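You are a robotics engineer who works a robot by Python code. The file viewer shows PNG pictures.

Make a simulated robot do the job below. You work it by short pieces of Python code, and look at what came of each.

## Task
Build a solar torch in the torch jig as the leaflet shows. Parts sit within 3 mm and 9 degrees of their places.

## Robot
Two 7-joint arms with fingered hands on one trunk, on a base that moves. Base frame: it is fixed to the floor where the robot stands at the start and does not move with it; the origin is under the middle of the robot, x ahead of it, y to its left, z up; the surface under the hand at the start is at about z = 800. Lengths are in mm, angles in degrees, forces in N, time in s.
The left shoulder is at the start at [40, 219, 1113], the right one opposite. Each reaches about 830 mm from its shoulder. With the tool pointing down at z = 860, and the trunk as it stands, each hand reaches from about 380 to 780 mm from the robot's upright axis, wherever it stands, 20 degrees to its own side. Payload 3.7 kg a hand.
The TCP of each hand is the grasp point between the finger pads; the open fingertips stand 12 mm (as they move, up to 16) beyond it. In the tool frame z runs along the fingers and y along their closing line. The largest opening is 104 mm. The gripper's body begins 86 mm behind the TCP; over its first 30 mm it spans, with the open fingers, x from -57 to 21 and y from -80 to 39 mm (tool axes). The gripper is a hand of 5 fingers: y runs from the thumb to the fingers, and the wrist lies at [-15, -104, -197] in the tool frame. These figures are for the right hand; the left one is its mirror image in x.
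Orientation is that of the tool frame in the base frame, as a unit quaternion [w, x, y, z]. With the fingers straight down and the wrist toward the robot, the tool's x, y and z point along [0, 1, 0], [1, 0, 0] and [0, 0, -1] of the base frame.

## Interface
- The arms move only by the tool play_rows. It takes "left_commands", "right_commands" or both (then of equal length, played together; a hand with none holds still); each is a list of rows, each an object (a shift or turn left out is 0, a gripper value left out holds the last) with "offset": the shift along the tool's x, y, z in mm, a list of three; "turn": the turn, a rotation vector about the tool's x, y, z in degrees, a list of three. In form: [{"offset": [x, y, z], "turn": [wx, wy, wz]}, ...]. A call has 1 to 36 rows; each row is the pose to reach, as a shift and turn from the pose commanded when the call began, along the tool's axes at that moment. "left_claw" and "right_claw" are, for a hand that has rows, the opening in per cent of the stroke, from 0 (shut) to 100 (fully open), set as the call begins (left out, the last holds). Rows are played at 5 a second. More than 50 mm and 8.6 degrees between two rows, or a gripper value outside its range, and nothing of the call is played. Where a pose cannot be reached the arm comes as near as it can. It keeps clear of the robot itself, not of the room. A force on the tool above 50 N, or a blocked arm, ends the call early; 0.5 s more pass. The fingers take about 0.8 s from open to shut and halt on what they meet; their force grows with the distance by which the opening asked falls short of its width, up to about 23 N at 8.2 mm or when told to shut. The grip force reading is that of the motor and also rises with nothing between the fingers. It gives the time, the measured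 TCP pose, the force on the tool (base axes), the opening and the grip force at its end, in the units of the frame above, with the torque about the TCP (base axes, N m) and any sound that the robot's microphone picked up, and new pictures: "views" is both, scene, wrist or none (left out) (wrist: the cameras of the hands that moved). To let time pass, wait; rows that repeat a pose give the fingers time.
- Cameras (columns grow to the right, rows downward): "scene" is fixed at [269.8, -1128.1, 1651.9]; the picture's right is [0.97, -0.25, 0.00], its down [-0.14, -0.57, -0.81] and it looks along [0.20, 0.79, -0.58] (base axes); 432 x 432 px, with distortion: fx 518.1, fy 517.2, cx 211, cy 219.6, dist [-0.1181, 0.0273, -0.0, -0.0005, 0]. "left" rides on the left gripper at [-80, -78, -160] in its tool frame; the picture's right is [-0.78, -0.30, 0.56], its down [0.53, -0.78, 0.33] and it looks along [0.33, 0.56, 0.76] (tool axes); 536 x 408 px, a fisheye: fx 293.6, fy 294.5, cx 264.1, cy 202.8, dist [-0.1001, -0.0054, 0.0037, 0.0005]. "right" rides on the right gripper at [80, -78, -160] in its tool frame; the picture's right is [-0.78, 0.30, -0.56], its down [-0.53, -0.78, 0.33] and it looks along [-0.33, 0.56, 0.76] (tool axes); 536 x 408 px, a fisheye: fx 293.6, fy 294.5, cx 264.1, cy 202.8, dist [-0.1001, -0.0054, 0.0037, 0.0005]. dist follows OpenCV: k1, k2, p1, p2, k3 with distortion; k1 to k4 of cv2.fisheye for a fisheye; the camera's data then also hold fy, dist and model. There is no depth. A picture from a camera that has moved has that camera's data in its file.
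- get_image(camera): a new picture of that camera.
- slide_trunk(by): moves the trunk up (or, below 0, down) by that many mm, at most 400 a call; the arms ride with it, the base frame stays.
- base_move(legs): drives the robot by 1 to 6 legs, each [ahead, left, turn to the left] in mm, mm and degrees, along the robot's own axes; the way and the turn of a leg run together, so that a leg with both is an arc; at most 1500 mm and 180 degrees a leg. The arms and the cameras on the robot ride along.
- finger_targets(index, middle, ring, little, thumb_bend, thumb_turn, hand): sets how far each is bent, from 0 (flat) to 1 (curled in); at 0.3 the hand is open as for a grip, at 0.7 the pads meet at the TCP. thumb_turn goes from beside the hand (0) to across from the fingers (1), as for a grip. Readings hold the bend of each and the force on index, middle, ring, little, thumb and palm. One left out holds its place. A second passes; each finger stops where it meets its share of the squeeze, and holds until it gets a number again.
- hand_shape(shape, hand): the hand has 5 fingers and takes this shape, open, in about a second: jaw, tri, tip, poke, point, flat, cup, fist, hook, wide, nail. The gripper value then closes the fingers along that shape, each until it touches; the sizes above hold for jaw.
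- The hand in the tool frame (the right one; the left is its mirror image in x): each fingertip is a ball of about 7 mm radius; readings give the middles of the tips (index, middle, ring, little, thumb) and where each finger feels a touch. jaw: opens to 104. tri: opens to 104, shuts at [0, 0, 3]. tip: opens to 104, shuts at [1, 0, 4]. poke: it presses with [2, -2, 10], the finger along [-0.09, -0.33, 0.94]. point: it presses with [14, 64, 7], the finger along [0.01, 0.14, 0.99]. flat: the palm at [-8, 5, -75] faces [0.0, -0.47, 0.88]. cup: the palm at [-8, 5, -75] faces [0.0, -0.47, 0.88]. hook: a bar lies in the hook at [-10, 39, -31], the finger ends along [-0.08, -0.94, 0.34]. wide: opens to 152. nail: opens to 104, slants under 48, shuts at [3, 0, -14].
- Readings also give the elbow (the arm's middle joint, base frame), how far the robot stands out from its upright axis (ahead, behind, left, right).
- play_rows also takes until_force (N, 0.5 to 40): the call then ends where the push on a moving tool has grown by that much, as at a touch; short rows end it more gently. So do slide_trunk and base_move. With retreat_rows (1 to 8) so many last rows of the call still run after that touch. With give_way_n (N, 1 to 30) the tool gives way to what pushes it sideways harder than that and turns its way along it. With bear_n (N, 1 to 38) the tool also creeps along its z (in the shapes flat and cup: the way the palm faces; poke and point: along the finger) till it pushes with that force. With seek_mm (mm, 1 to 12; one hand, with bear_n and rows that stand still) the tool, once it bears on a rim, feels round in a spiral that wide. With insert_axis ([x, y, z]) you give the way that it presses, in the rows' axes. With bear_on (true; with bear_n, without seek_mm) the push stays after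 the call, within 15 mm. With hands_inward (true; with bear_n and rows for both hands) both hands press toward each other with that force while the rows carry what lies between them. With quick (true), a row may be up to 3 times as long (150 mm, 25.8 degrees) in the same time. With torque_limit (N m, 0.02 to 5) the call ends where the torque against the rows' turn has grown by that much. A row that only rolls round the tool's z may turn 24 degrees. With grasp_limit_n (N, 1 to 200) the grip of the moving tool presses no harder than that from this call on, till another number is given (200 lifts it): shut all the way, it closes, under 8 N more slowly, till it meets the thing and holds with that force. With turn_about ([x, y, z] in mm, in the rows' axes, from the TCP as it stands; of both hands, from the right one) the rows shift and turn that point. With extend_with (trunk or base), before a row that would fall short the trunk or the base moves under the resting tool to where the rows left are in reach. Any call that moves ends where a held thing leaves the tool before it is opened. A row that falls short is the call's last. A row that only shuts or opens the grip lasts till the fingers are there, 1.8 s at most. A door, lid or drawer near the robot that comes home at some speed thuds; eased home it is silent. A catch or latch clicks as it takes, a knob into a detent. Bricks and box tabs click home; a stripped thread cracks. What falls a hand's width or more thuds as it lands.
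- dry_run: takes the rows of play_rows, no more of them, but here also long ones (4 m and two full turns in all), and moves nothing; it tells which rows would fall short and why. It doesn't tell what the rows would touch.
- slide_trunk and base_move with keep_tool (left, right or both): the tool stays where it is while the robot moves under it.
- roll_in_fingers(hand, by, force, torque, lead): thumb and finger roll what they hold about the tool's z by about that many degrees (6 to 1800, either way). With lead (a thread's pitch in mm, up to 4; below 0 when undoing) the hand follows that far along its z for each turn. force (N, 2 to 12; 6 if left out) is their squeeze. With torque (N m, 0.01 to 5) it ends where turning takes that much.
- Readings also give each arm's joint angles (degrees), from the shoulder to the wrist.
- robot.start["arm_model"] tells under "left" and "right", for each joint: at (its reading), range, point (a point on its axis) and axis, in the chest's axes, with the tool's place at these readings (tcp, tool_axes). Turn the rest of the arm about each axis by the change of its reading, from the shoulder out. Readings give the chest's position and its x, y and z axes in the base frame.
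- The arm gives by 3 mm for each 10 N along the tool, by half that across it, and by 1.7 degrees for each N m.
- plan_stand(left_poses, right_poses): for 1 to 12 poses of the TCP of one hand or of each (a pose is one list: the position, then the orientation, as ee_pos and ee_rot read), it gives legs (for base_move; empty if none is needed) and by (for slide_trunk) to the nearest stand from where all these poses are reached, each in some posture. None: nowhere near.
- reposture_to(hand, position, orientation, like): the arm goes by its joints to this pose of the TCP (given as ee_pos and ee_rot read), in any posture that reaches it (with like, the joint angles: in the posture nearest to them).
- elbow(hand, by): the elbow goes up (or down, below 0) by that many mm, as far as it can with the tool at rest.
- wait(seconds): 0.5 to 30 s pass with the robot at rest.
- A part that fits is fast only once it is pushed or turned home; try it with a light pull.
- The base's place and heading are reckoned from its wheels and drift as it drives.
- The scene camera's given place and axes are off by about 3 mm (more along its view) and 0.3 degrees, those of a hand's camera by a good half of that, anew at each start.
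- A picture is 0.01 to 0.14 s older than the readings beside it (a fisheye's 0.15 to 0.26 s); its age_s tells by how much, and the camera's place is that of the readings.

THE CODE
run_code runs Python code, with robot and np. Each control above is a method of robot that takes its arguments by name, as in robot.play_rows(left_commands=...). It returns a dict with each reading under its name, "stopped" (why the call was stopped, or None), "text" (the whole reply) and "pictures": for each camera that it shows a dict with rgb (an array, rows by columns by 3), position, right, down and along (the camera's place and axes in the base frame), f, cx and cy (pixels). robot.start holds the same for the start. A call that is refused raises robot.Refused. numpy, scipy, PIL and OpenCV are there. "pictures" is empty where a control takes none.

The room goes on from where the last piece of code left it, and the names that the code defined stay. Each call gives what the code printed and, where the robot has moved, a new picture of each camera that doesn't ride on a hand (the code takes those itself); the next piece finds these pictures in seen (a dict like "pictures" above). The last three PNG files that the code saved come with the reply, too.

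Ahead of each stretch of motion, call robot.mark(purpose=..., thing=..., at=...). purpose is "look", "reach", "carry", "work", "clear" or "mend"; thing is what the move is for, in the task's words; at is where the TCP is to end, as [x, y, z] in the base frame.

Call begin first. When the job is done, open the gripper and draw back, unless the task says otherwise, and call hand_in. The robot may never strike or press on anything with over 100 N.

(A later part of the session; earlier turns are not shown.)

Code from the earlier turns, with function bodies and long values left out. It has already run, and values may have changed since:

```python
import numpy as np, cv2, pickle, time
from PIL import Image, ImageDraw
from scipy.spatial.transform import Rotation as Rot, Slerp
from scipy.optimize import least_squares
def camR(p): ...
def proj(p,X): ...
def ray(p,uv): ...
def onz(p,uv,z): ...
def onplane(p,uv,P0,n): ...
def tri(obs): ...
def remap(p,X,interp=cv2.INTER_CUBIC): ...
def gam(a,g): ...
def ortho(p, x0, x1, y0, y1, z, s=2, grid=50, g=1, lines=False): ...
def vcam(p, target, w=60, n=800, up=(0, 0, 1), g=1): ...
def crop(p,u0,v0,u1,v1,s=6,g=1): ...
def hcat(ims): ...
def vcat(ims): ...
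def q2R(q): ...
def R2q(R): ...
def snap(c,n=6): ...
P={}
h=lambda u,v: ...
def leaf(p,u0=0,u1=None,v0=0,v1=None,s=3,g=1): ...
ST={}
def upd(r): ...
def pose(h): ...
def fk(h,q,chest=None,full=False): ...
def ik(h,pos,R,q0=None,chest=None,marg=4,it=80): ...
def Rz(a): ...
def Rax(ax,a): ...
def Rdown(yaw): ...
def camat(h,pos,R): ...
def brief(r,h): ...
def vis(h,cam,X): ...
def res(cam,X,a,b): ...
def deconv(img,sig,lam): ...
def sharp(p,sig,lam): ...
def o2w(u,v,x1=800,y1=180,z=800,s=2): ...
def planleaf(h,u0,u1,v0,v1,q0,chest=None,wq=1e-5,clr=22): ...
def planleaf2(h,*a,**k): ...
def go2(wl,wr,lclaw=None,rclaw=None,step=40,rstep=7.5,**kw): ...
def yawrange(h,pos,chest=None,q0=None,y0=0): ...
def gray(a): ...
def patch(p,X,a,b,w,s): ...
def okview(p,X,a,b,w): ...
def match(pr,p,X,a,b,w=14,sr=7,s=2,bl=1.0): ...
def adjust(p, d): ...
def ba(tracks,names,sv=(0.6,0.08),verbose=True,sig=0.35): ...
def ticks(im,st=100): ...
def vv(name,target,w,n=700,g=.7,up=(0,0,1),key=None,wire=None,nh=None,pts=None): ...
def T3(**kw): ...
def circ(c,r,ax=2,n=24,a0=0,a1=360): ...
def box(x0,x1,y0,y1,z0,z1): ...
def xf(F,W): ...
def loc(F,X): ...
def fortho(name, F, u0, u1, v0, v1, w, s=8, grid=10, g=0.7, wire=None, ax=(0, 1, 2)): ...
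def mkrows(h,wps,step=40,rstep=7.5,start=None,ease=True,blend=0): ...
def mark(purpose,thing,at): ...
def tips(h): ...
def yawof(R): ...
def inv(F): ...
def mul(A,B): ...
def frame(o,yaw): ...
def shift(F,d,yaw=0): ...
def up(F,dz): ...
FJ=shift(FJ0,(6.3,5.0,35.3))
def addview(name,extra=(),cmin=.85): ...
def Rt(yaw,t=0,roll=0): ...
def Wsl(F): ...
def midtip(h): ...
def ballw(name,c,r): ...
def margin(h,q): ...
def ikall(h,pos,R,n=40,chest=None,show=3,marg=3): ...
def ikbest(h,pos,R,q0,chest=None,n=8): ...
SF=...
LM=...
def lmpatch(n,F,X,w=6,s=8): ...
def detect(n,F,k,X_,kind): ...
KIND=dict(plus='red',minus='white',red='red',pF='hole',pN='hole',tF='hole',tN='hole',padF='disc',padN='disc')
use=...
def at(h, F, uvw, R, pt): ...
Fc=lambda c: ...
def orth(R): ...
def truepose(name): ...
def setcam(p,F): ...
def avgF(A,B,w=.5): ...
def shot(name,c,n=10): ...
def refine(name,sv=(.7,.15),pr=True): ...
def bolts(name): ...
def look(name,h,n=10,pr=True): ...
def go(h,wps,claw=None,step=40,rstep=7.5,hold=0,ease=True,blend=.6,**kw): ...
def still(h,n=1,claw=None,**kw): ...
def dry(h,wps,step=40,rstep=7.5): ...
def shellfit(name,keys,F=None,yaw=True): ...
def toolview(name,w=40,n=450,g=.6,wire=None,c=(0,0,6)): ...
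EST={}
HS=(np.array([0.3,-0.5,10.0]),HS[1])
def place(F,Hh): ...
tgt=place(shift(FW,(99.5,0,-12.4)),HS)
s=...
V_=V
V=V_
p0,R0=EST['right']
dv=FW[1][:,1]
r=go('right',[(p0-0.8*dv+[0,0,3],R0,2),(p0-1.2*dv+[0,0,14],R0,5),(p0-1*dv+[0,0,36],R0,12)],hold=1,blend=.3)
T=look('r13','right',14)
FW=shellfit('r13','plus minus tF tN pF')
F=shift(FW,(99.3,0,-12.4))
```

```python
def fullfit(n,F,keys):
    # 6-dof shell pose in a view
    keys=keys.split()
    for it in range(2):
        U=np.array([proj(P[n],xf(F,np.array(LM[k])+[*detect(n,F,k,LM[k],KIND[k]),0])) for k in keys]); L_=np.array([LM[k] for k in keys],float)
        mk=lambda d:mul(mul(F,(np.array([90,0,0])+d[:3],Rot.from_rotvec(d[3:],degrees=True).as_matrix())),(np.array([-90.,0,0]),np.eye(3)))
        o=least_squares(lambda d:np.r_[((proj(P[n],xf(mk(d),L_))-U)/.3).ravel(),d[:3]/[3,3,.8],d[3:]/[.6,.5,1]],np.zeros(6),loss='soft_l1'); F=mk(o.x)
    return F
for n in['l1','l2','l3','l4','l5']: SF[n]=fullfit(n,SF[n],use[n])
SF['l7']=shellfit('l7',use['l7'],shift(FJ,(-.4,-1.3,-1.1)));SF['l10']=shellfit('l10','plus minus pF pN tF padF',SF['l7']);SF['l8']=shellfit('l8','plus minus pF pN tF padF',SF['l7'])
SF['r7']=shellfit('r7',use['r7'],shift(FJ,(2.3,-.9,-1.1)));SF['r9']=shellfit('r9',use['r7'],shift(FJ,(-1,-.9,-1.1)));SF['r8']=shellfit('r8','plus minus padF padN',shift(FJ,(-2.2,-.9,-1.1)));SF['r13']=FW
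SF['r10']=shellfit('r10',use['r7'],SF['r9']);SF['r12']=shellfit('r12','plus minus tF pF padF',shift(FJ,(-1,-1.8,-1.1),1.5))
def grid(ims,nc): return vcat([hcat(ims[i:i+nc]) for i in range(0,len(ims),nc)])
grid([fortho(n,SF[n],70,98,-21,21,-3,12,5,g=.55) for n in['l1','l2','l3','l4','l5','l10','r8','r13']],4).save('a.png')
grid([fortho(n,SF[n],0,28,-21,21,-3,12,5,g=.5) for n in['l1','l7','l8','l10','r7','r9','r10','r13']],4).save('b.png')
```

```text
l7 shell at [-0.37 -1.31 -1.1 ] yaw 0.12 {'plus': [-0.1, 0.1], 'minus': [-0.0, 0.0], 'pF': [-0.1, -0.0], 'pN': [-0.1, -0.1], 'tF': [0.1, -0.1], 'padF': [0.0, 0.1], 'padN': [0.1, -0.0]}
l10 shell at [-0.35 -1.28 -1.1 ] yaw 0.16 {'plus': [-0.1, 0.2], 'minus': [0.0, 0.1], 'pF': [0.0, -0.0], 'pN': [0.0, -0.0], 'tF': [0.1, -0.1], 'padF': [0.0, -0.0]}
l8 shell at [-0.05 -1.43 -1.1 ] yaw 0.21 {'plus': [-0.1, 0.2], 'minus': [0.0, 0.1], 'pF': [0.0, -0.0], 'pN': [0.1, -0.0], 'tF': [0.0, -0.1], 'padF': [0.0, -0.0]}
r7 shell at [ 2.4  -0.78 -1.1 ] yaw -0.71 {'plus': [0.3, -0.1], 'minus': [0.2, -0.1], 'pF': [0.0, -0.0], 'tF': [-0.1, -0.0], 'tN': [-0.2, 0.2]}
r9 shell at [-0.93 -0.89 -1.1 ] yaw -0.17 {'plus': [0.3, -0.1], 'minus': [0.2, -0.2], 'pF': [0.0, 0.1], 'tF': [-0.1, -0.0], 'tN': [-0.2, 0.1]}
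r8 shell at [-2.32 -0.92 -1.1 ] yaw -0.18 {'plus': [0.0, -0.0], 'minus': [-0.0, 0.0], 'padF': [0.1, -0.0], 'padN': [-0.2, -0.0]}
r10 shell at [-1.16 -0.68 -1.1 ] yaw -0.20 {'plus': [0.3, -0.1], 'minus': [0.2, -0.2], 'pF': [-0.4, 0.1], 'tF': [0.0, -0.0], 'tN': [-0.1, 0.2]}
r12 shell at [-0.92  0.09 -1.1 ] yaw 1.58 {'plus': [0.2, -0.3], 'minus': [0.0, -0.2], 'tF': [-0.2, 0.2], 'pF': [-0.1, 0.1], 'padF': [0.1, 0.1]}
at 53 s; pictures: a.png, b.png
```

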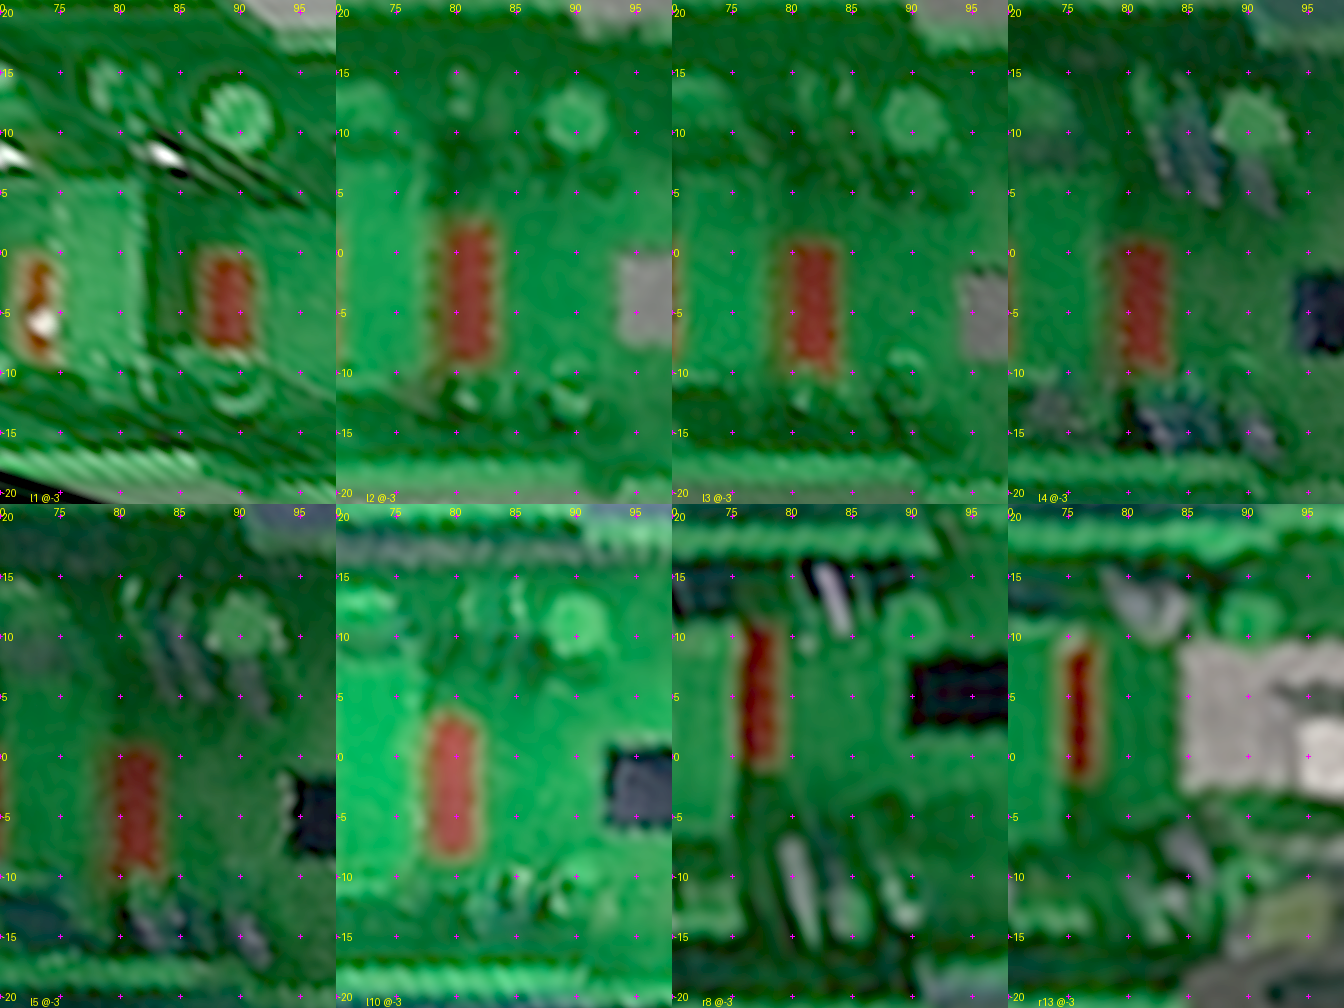

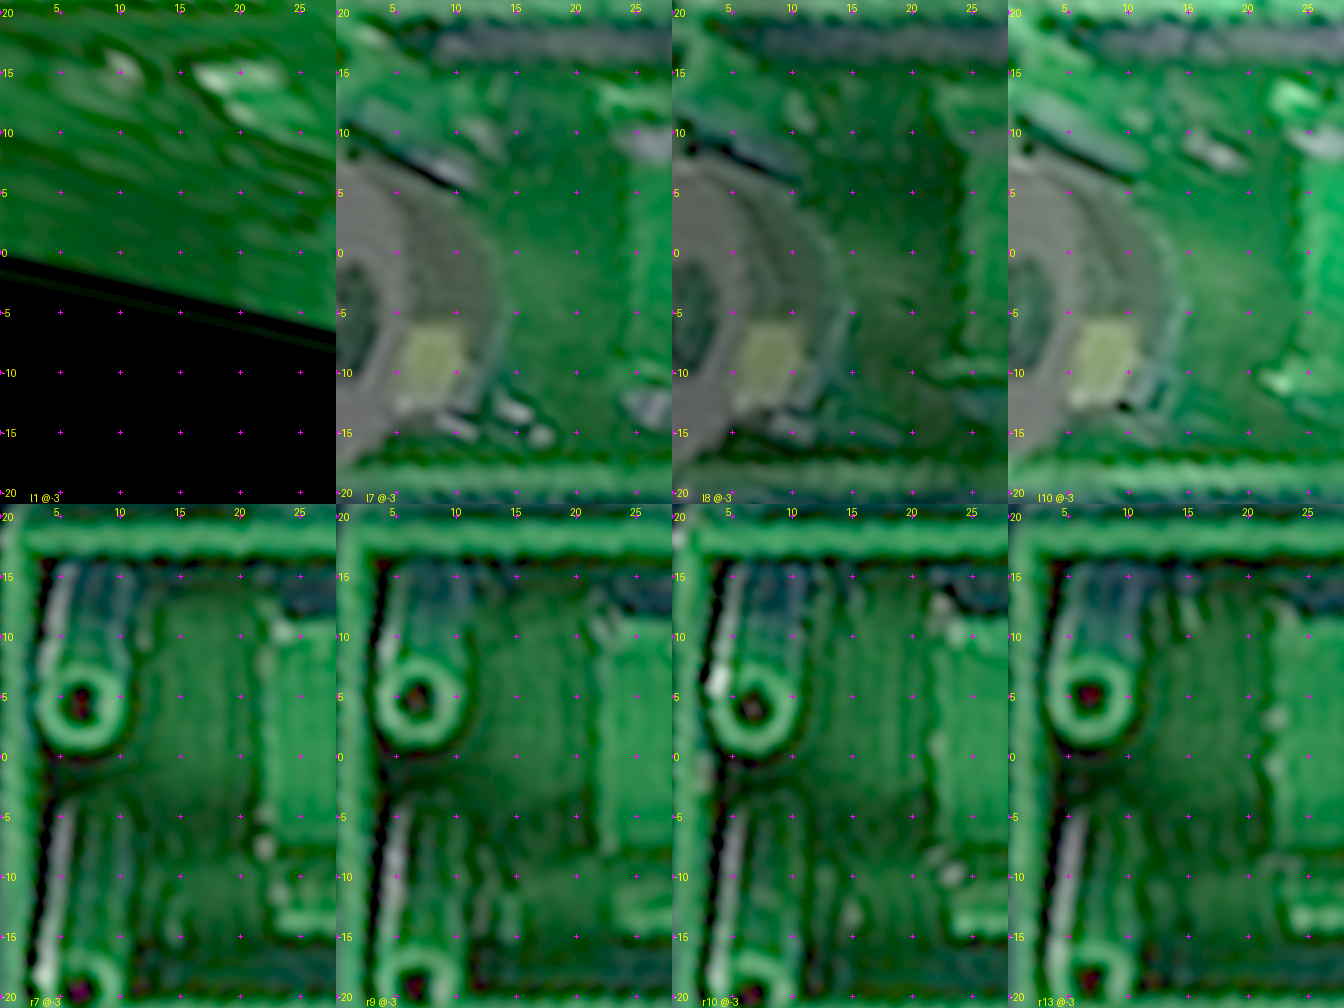

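```python
for n in['l2','l3']: addview(n); refine(n)
vcat([hcat([vv(n,c,50,466,.8,(1,0,0) if n=='l3' else (0,0,1),key=n+k) for n in('l11','l3','s1')]) for k,c in[('p',(568,-17,817)),('m',(557,25,817))]]).save('a.png')
```

```text
l2 35 before 0.64 after 0.07 [ 0.58 -0.45 -0.13  0.    0.02  0.03]
l3 20 before 1.37 after 0.10 [ 1.01 -0.8  -0.37  0.   -0.06 -0.04]
at 53 s; pictures: a.png
```

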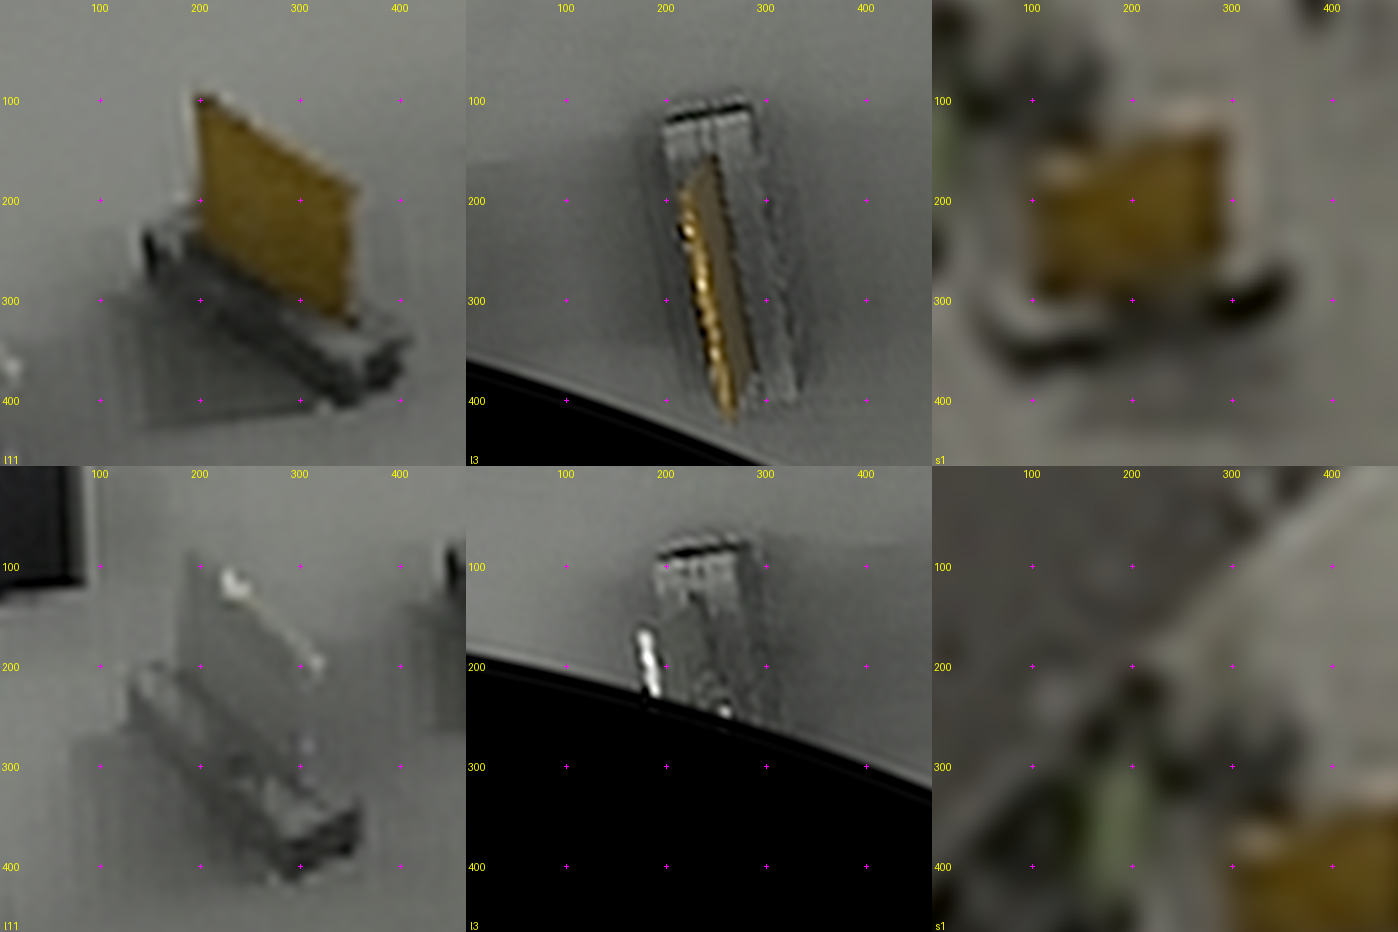

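```python
for k,o in dict(pTF=dict(l11p=(197,92),l3p=(217,187),s1p=(295,122)),pTN=dict(l11p=(357,190),l3p=(264,423),s1p=(103,165)),pBF=dict(l11p=(200,237),l3p=(249,153),s1p=(293,268)),pBN=dict(l11p=(352,325),l3p=(288,380),s1p=(103,305)),
  mTF=dict(l11m=(187,85),l3m=(177,163)),mBF=dict(l11m=(180,203),l3m=(230,125))).items(): print(k,*T3(**o))
print(onz(V['l11m'],(322,198),828))
hcat([vv(n,(557,25,820),44,466,1,(1,0,0) if n!='scene0' else (0,0,1),key=n+'m').point(lambda v:min(255,max(0,(v-60)*2.2))) for n in('l2','left0','scene0')]).save('a.png')
```

```text
pTF [575.41 -17.24 830.47] [2.39, 4.22, 5.14]
pTN [551.91 -21.79 831.15] [8.68, 5.26, 9.82]
pBF [575.28 -17.65 811.51] [4.08, 4.82, 6.49]
pBN [551.49 -22.21 813.81] [7.04, 9.07, 7.64]
mTF [567.45  25.94 829.83] [0.65, 0.7]
mBF [568.    26.62 813.64] [0.46, 0.47]
[545.88  19.79 828.  ]
at 53 s; pictures: a.png
```

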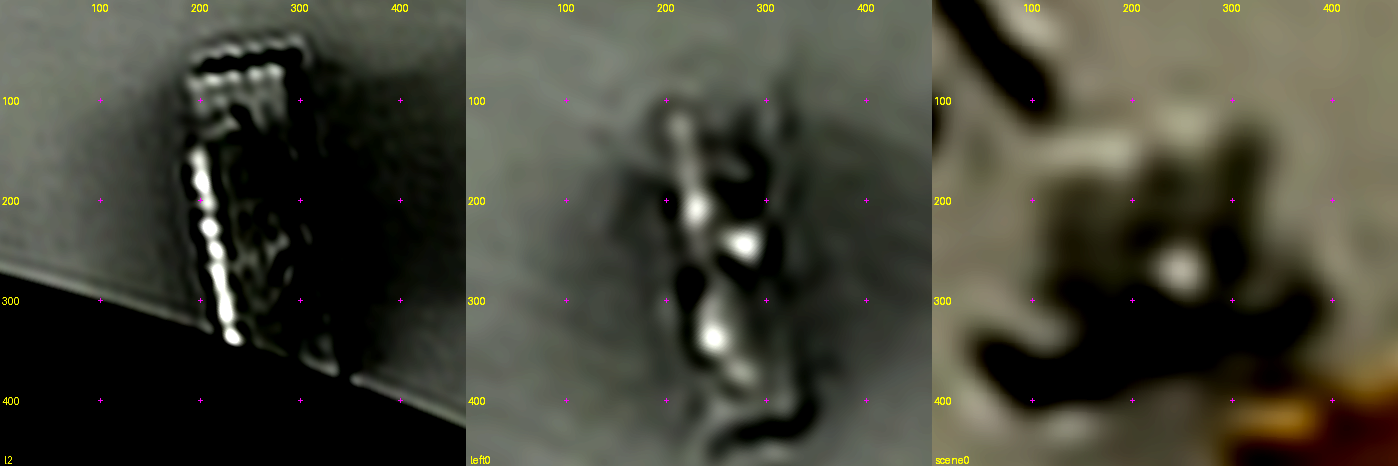

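```python
w_=xf(FW,(228,52,48))
mark('clear','white switch slider',w_)
r=go('right',[(EST['right'][0]+[10,-20,14],Rt(-70)),(w_,Rt(5))])
FP=frame((563.7,-19.5,830.7),-79)   # origin: middle of the top edge; x along the torch, y across
def Wpl(F,hh=23.5): return xf(F,box(-.4,.4,-12,12,-hh,0))
PIN=np.array([0,-0.8,3.3]); Rc=Rt(-79,0,30)
gp=xf(FP,(0,0,-4.5))-Rc@PIN
mark('reach','brass battery contact',gp)
r=go('left',[(gp+[-8,20,38],Rc),(gp+[0,0,20],Rc,15)],claw=14,hold=1)
T=look('l12','left',14); look('r14','right',12)
print(r['left_fingertips'])
tp=xf(T,np.array(ST['left_fingertips'])[[0,4]]); print(loc(FP,tp))
Image.fromarray(gam(P['l12']['rgb'],.7)).resize((1072,816),Image.BICUBIC).save('a.png')
Image.fromarray(gam(P['r14']['rgb'],.7)).resize((1072,816),Image.BICUBIC).save('b.png')
FM=frame((555.8,23.4,830.4),-79)
hcat([vv('l12',xf(FP,(0,0,0)),70,700,.8,wire=Wpl(FP)+[ballw('l12',c,7) for c in tp]),vv('l12',xf(FM,(0,0,-10)),50,700,.8,wire=Wpl(FM),key='x')]).save('c.png')
```

```text
[56.7] stop=None pos=[537.0, -305.7, 890.0] F=[-0.1, 0.7, -0.2] T=[0.02, -0.01, 0.01] gap=12.0 gf=0.1 ff=[0.1, 0.0, 0.1, 0.1, 0.0, 0.1]
    right joints allow a turn about the tool's z of: [320.0, -20.0]
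[58.8] stop=None pos=[561.2, -20.0, 848.0] F=[0.5, -0.2, 0.4] T=[-0.02, 0.02, 0.04] gap=16.2 gf=0.0 ff=[0.0, 0.0, 0.0, 0.0, 0.0, 0.0]
    left joints allow a turn about the tool's z of: [0.0, -30.0]
l12 43 before 0.28 after 0.15 [ 1.17  3.01 -0.08  0.13  0.   -0.18]
  true [562.96 -23.19 849.02] bias [ 1.76 -3.19  1.02] yaw -78.7 bolts 0
r14 64 before 0.56 after 0.08 [ 0.05  0.39 -0.22 -0.08  0.24  0.06]
  true [ 535.18 -305.24  891.25] bias [ 0.88 -1.34  0.45] yaw 4.8 bolts 1
[[0.1, 14.2, 4.6], [9.3, -3.9, -47.0], [24.7, -7.2, -54.2], [36.4, -7.4, -62.0], [-0.2, -14.5, 3.3]]
[[ 17.67   1.01  14.38]
 [-11.02  -0.04  15.36]]
at 59 s; pictures: scene, a.png, b.png, c.png
```

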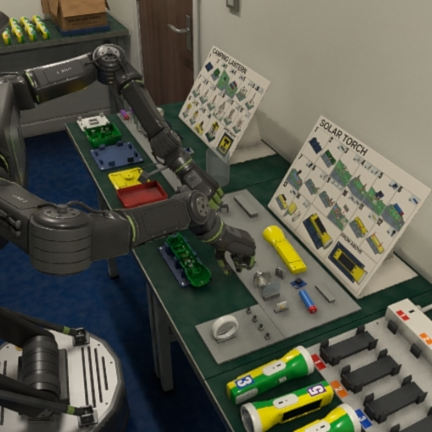

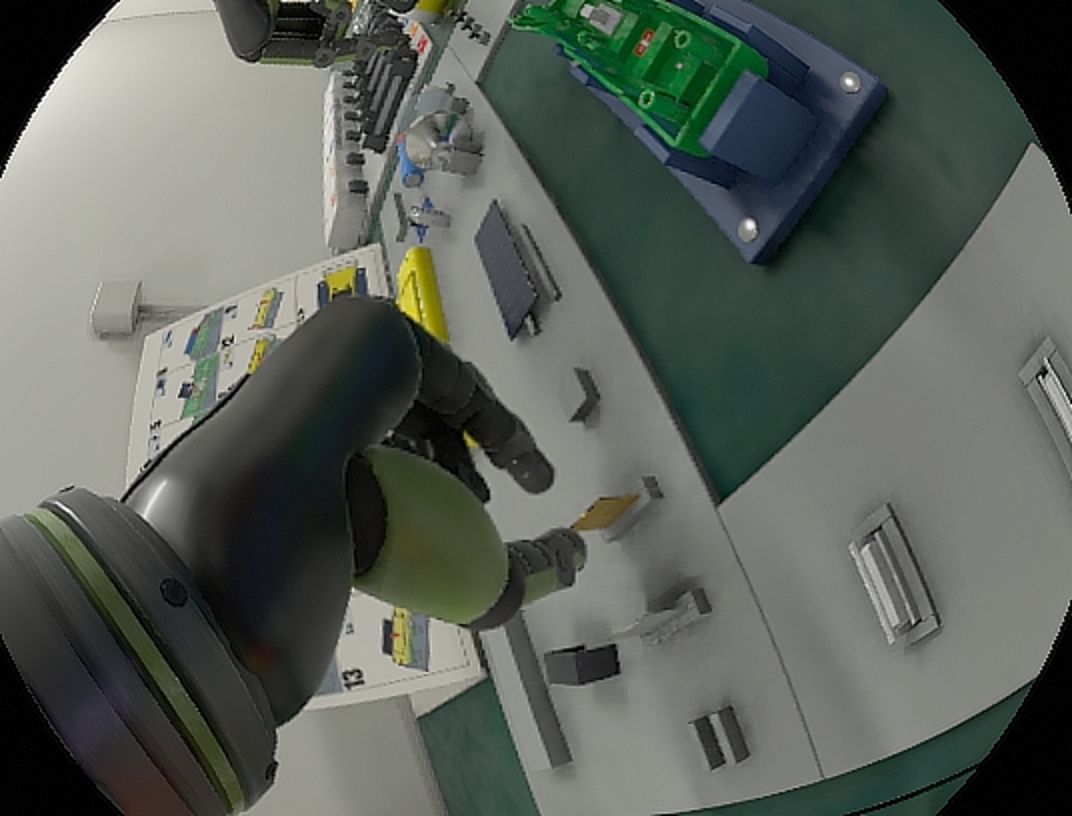

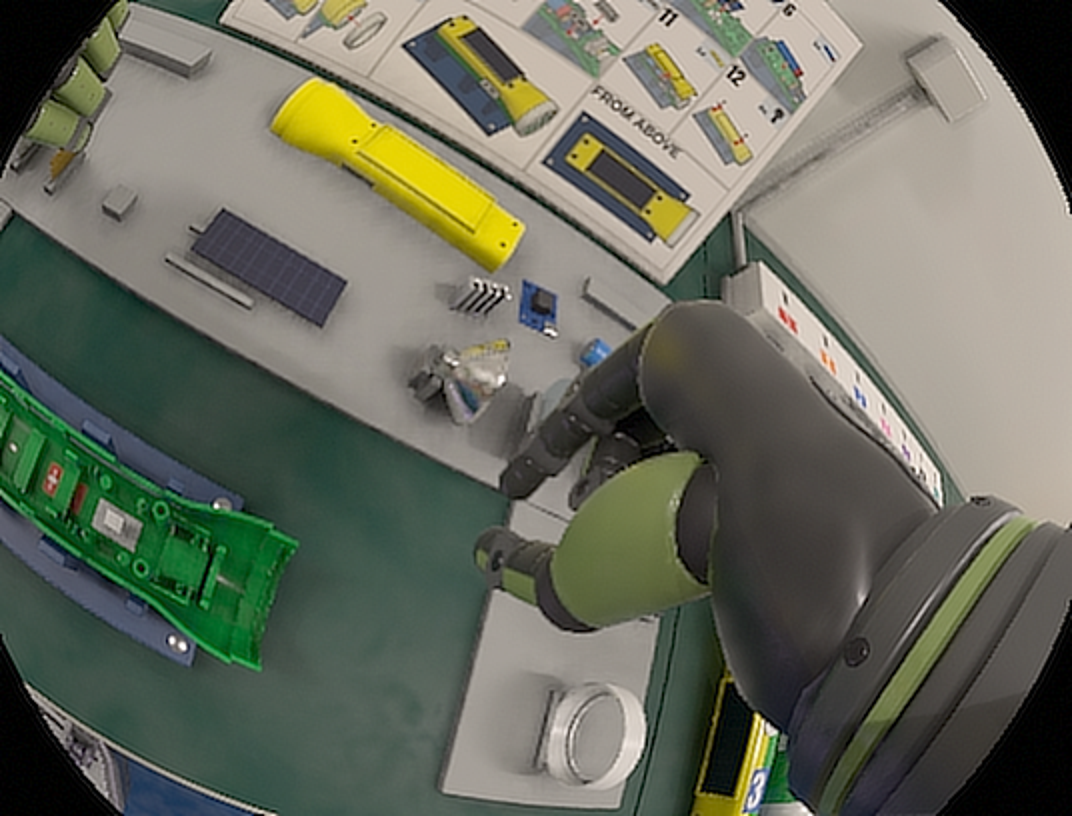

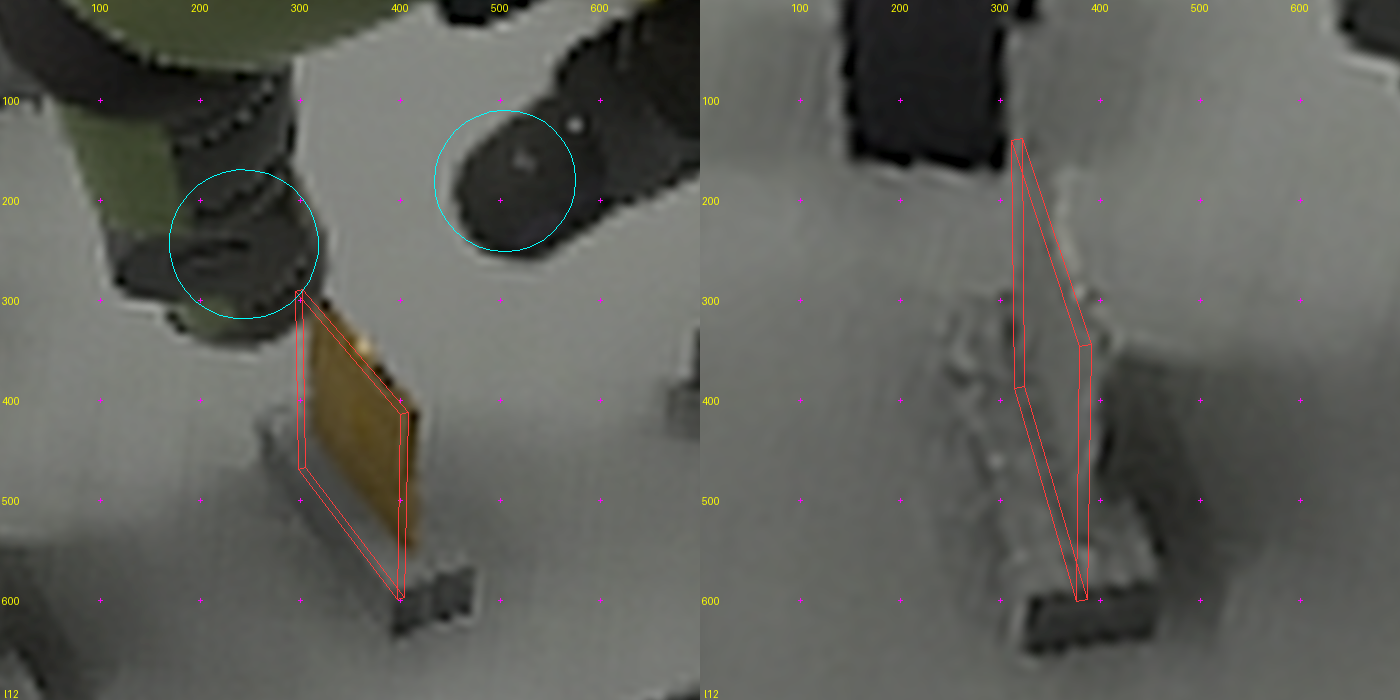

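```python
s=open('lib7.py').read()
s=s.replace("ob=[(t['X'],o[1]) for t in tracks for o in t['ob'] if o[0]==name]+XOB.get(name,[])","ob=[(t['X'],o[1],t['pl']=='leaf') for t in tracks for o in t['ob'] if o[0]==name]+[(a,b,False) for a,b in XOB.get(name,[])]\n    nl=sum(o[2] for o in ob); wt=np.array([min(1,(2.5/max(nl,1))**.5) if o[2] else 1 for o in ob])[:,None]")
s=s.replace("((proj(cam(d),Xs)-U)/.5).ravel()","(wt*(proj(cam(d),Xs)-U)/.5).ravel()")
open('lib7.py','w').write(s); exec(s)
TOFF={'left':np.array([-1.5,-.3,.9]),'right':np.zeros(3)}
def rel(h,F,d):
    p,R=EST[h]; return (p+F[1]@np.array(d,float),R)
g=rel('left',FP,(-2.6,0.35,-17.9))
r=go('left',[(g[0]+[0,0,12],g[1],5),(g[0],g[1],6)],blend=.3)
r=still('left',1,claw=0,grasp_limit_n=9)
T=look('l13','left',12)
tp=xf(T,np.array(ST['left_fingertips'])[[0,4]]+TOFF['left']); print(loc(FP,tp))
hcat([vv('l13',xf(FP,(0,0,-8)),60,700,.8,wire=Wpl(FP)+[ballw('l13',c,7) for c in tp]),vv('l13',xf(FM,(0,0,-10)),50,700,.8,wire=Wpl(FM),key='x')]).save('c.png')
```

```text
[60.1] stop=None pos=[560.5, -18.0, 830.3] F=[0.6, 0.5, -0.3] T=[0.02, -0.01, -0.01] gap=16.2 gf=0.1 ff=[0.0, 0.0, 0.0, 0.0, 0.0, 0.0]
    left joints allow a turn about the tool's z of: [10.0, -30.0]
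[61.8] stop=None pos=[560.9, -17.8, 830.3] F=[0.1, -0.8, 0.0] T=[0.0, -0.01, 0.01] gap=0.2 gf=9.1 ff=[8.9, 0.1, 0.0, 0.0, 8.2, 0.1]
    left joints allow a turn about the tool's z of: [10.0, -30.0]
   tips [-3.3, 7.1, 4.5] [-1.1, -4.3, 3.4] touch [[-3.1, 2.1, 5.2], None, None, None, [-0.6, 0.9, 2.5]] meanF [0.17, -0.32, -0.14]
l13 55 before 0.54 after 0.21 [ 1.16  0.9   0.28  0.02  0.04 -0.07]
  true [563.21 -19.68 831.08] bias [ 2.31 -1.88  0.78] yaw -78.8 bolts 2
[[ 6.89 -1.97 -6.69]
 [-4.51 -0.65 -4.64]]
at 62 s; pictures: scene, c.png
```

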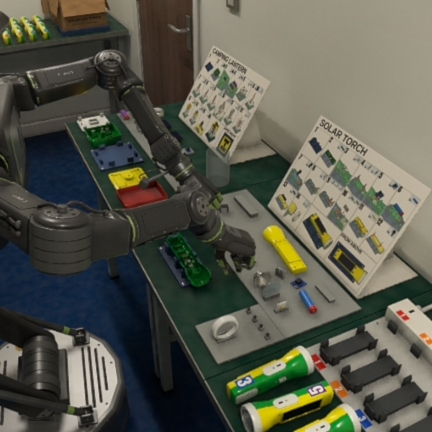

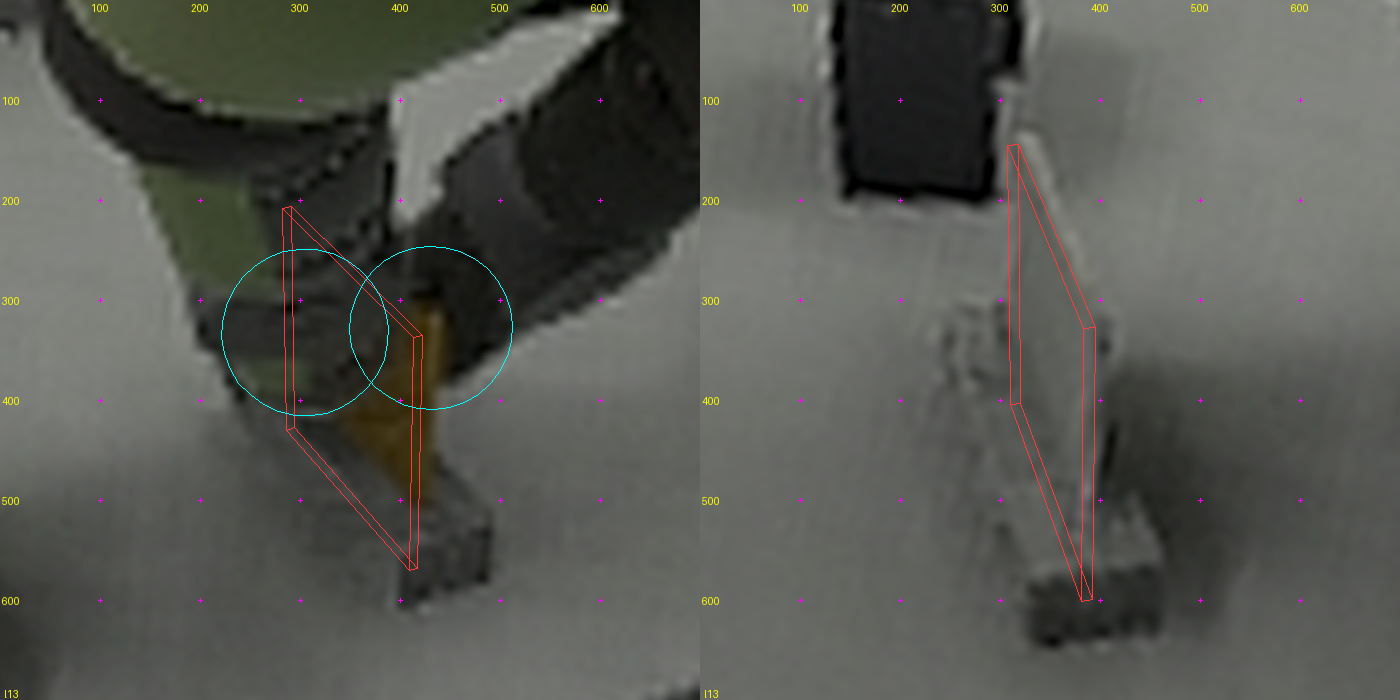

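```python
HP_=mul(inv(T),shift(FP,(1.3,0,1.2)))
tgt=place(shift(FW,(82.8,0,9.5)),HP_); print(tgt[0],yawof(tgt[1]))
mark('carry','brass battery contact',tgt[0])
p0,R0=EST['left']
r=go('left',[(p0+[0,0,14],R0,8),(p0+[-10,-12,55],R0,25),(tgt[0]+[12,8,46],tgt[1]),(tgt[0]+[0,0,40],tgt[1],15),(tgt[0]+[0,0,23],tgt[1],10)],hold=1,blend=.4)
print(r['left_fingertips'][0],r['left_fingertips'][4],r.get('left_touch'))
T=look('l14','left',14); look('r15','right',16)
F=mul(T,HP_); print(loc(FW,F[0]))
Image.fromarray(gam(P['l14']['rgb'],.7)).resize((1072,816),Image.BICUBIC).save('a.png')
WS=[(w,(255,255,0)) for w in xf(FW,box(81,84.6,10,15,-1,-1)+box(81,84.6,-15,-10,-1,-1))]
hcat([vv(n,xf(F,(0,0,-16)),70,700,.6,up=(0,0,1) if n[0]=='l' else (1,0,0),wire=Wpl(F)+WS) for n in('l14','r15')]).save('c.png')
```

```text
[ 454.67 -172.59  851.88] -79.01915675111452
[64.8] stop=None pos=[452.1, -170.2, 872.0] F=[0.2, 1.1, 0.6] T=[-0.02, 0.02, 0.01] gap=0.2 gf=9.0 ff=[9.1, 0.0, 0.1, 0.0, 9.3, 0.1]
    left joints allow a turn about the tool's z of: [20.0, -100.0]
[-0.6, 5.8, 4.5] [-0.3, -4.7, 2.7] [[-0.2, 1.5, 4.2], None, None, None, [0.4, 1.3, 3.3]]
l14 28 before 0.46 after 0.18 [ 1.3   0.46  0.08 -0.02 -0.09  0.09]
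  true [ 454.04 -171.38  873.82] bias [ 1.94 -1.18  1.82] yaw -79.3 bolts 2
r15 63 before 0.35 after 0.12 [-0.37 -0.08 -0.34 -0.02  0.04  0.01]
  true [ 535.25 -305.18  891.58] bias [ 0.95 -1.18  0.58] yaw 4.8 bolts 1
[81.5  -0.4  31.44]
at 65 s; pictures: scene, a.png, c.png
```

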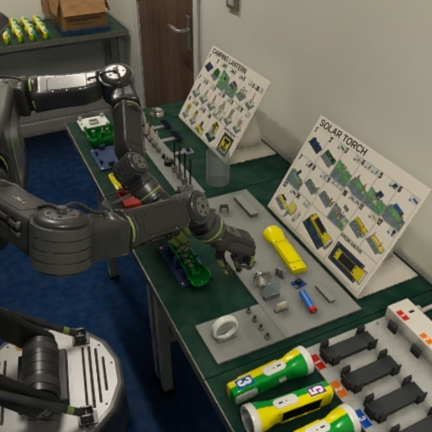

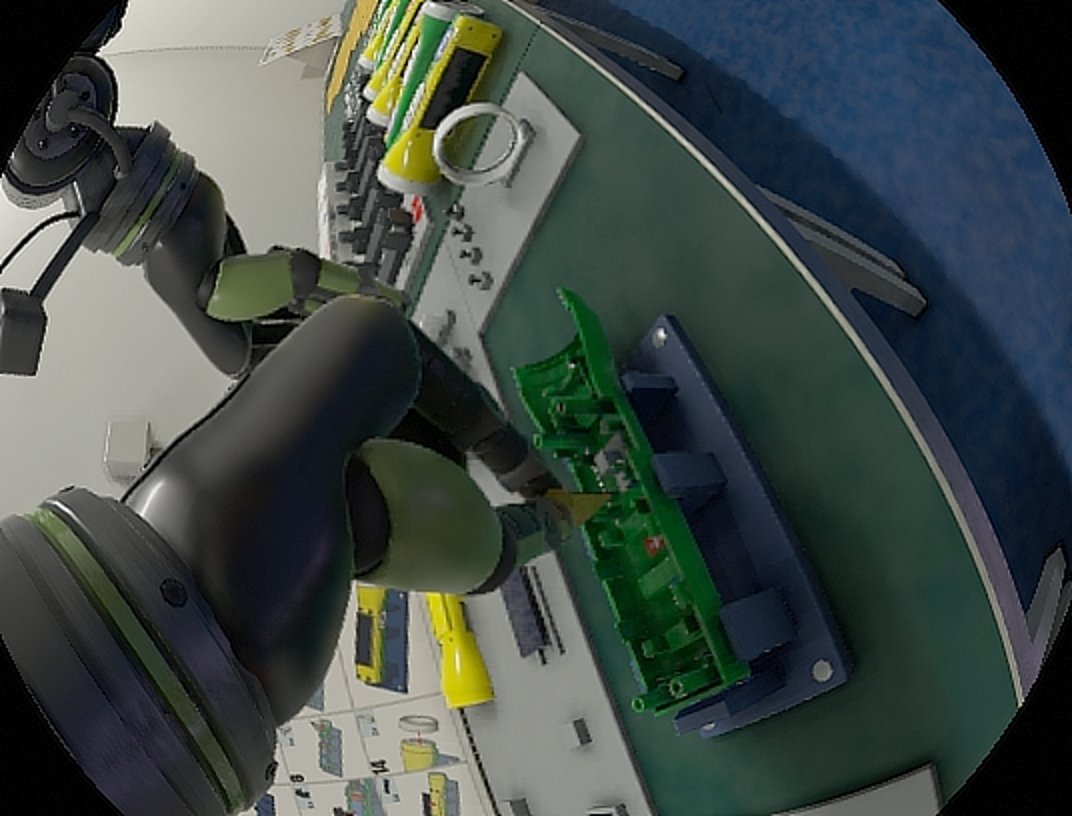

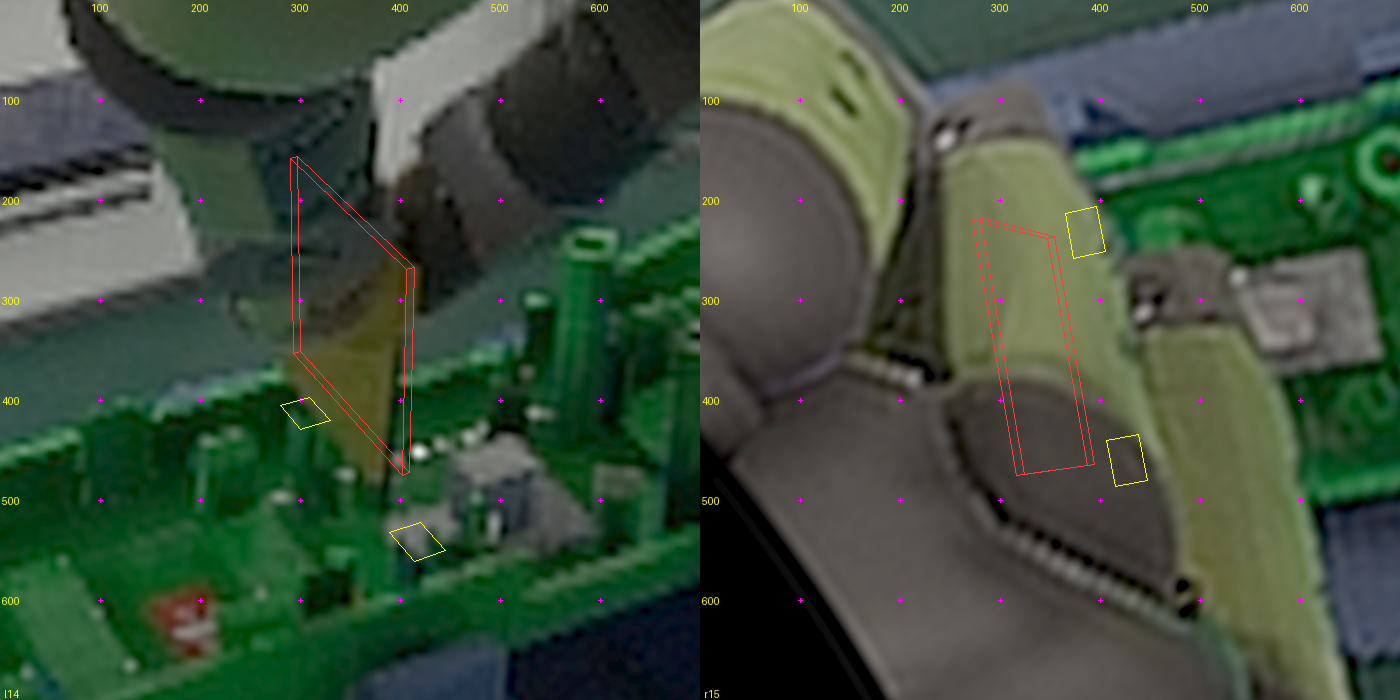

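```python
SF['r14']=shellfit('r14','plus minus pF pN padF padN',FW)
Fl=shellfit('l14','pF pN tF tN',FW)
print(loc(Fl,F[0]))
def Wshell(F):
    W=[xf(F,circ(LM[k],3.2)) for k in('pF','pN','tF','tN')]+[xf(F,circ(LM[k],2.6)) for k in('padF','padN')]+xf(F,box(0,91,-20.5,20.5,0,0))
    return [(w,(0,255,255)) for w in W]
WS=[(w,(255,255,0)) for w in xf(Fl,box(81,84.6,10,15,-1,-1)+box(81,84.6,-15,-10,-1,-1))]
vv('l14',xf(Fl,(65,0,0)),150,1400,.5,nh=800,wire=Wshell(Fl)+WS).save('a.png')
hcat([vv('l14',xf(F,(0,0,-20)),44,700,.5,key='z'),vv('l14',xf(Fl,(83,0,-2)),44,700,.45,key='z2')]).save('b.png')
fortho('r14',SF['r14'],60,175,-30,30,-2,12,5,g=.6).save('c.png')
```

```text
r14 shell at [-0.5  -0.36 -1.1 ] yaw 0.46 {'plus': [0.1, 0.1], 'minus': [0.3, -0.1], 'pF': [0.0, -0.1], 'pN': [0.0, 0.1], 'padF': [0.0, -0.0], 'padN': [-0.4, 0.1]}
l14 shell at [-1.45 -2.07 -1.1 ] yaw 0.54 {'pF': [-0.8, -0.2], 'pN': [-0.1, 0.2], 'tF': [0.1, -0.2], 'tN': [0.2, 0.2]}
[81.82  1.29 31.44]
at 65 s; pictures: a.png, b.png, c.png
```

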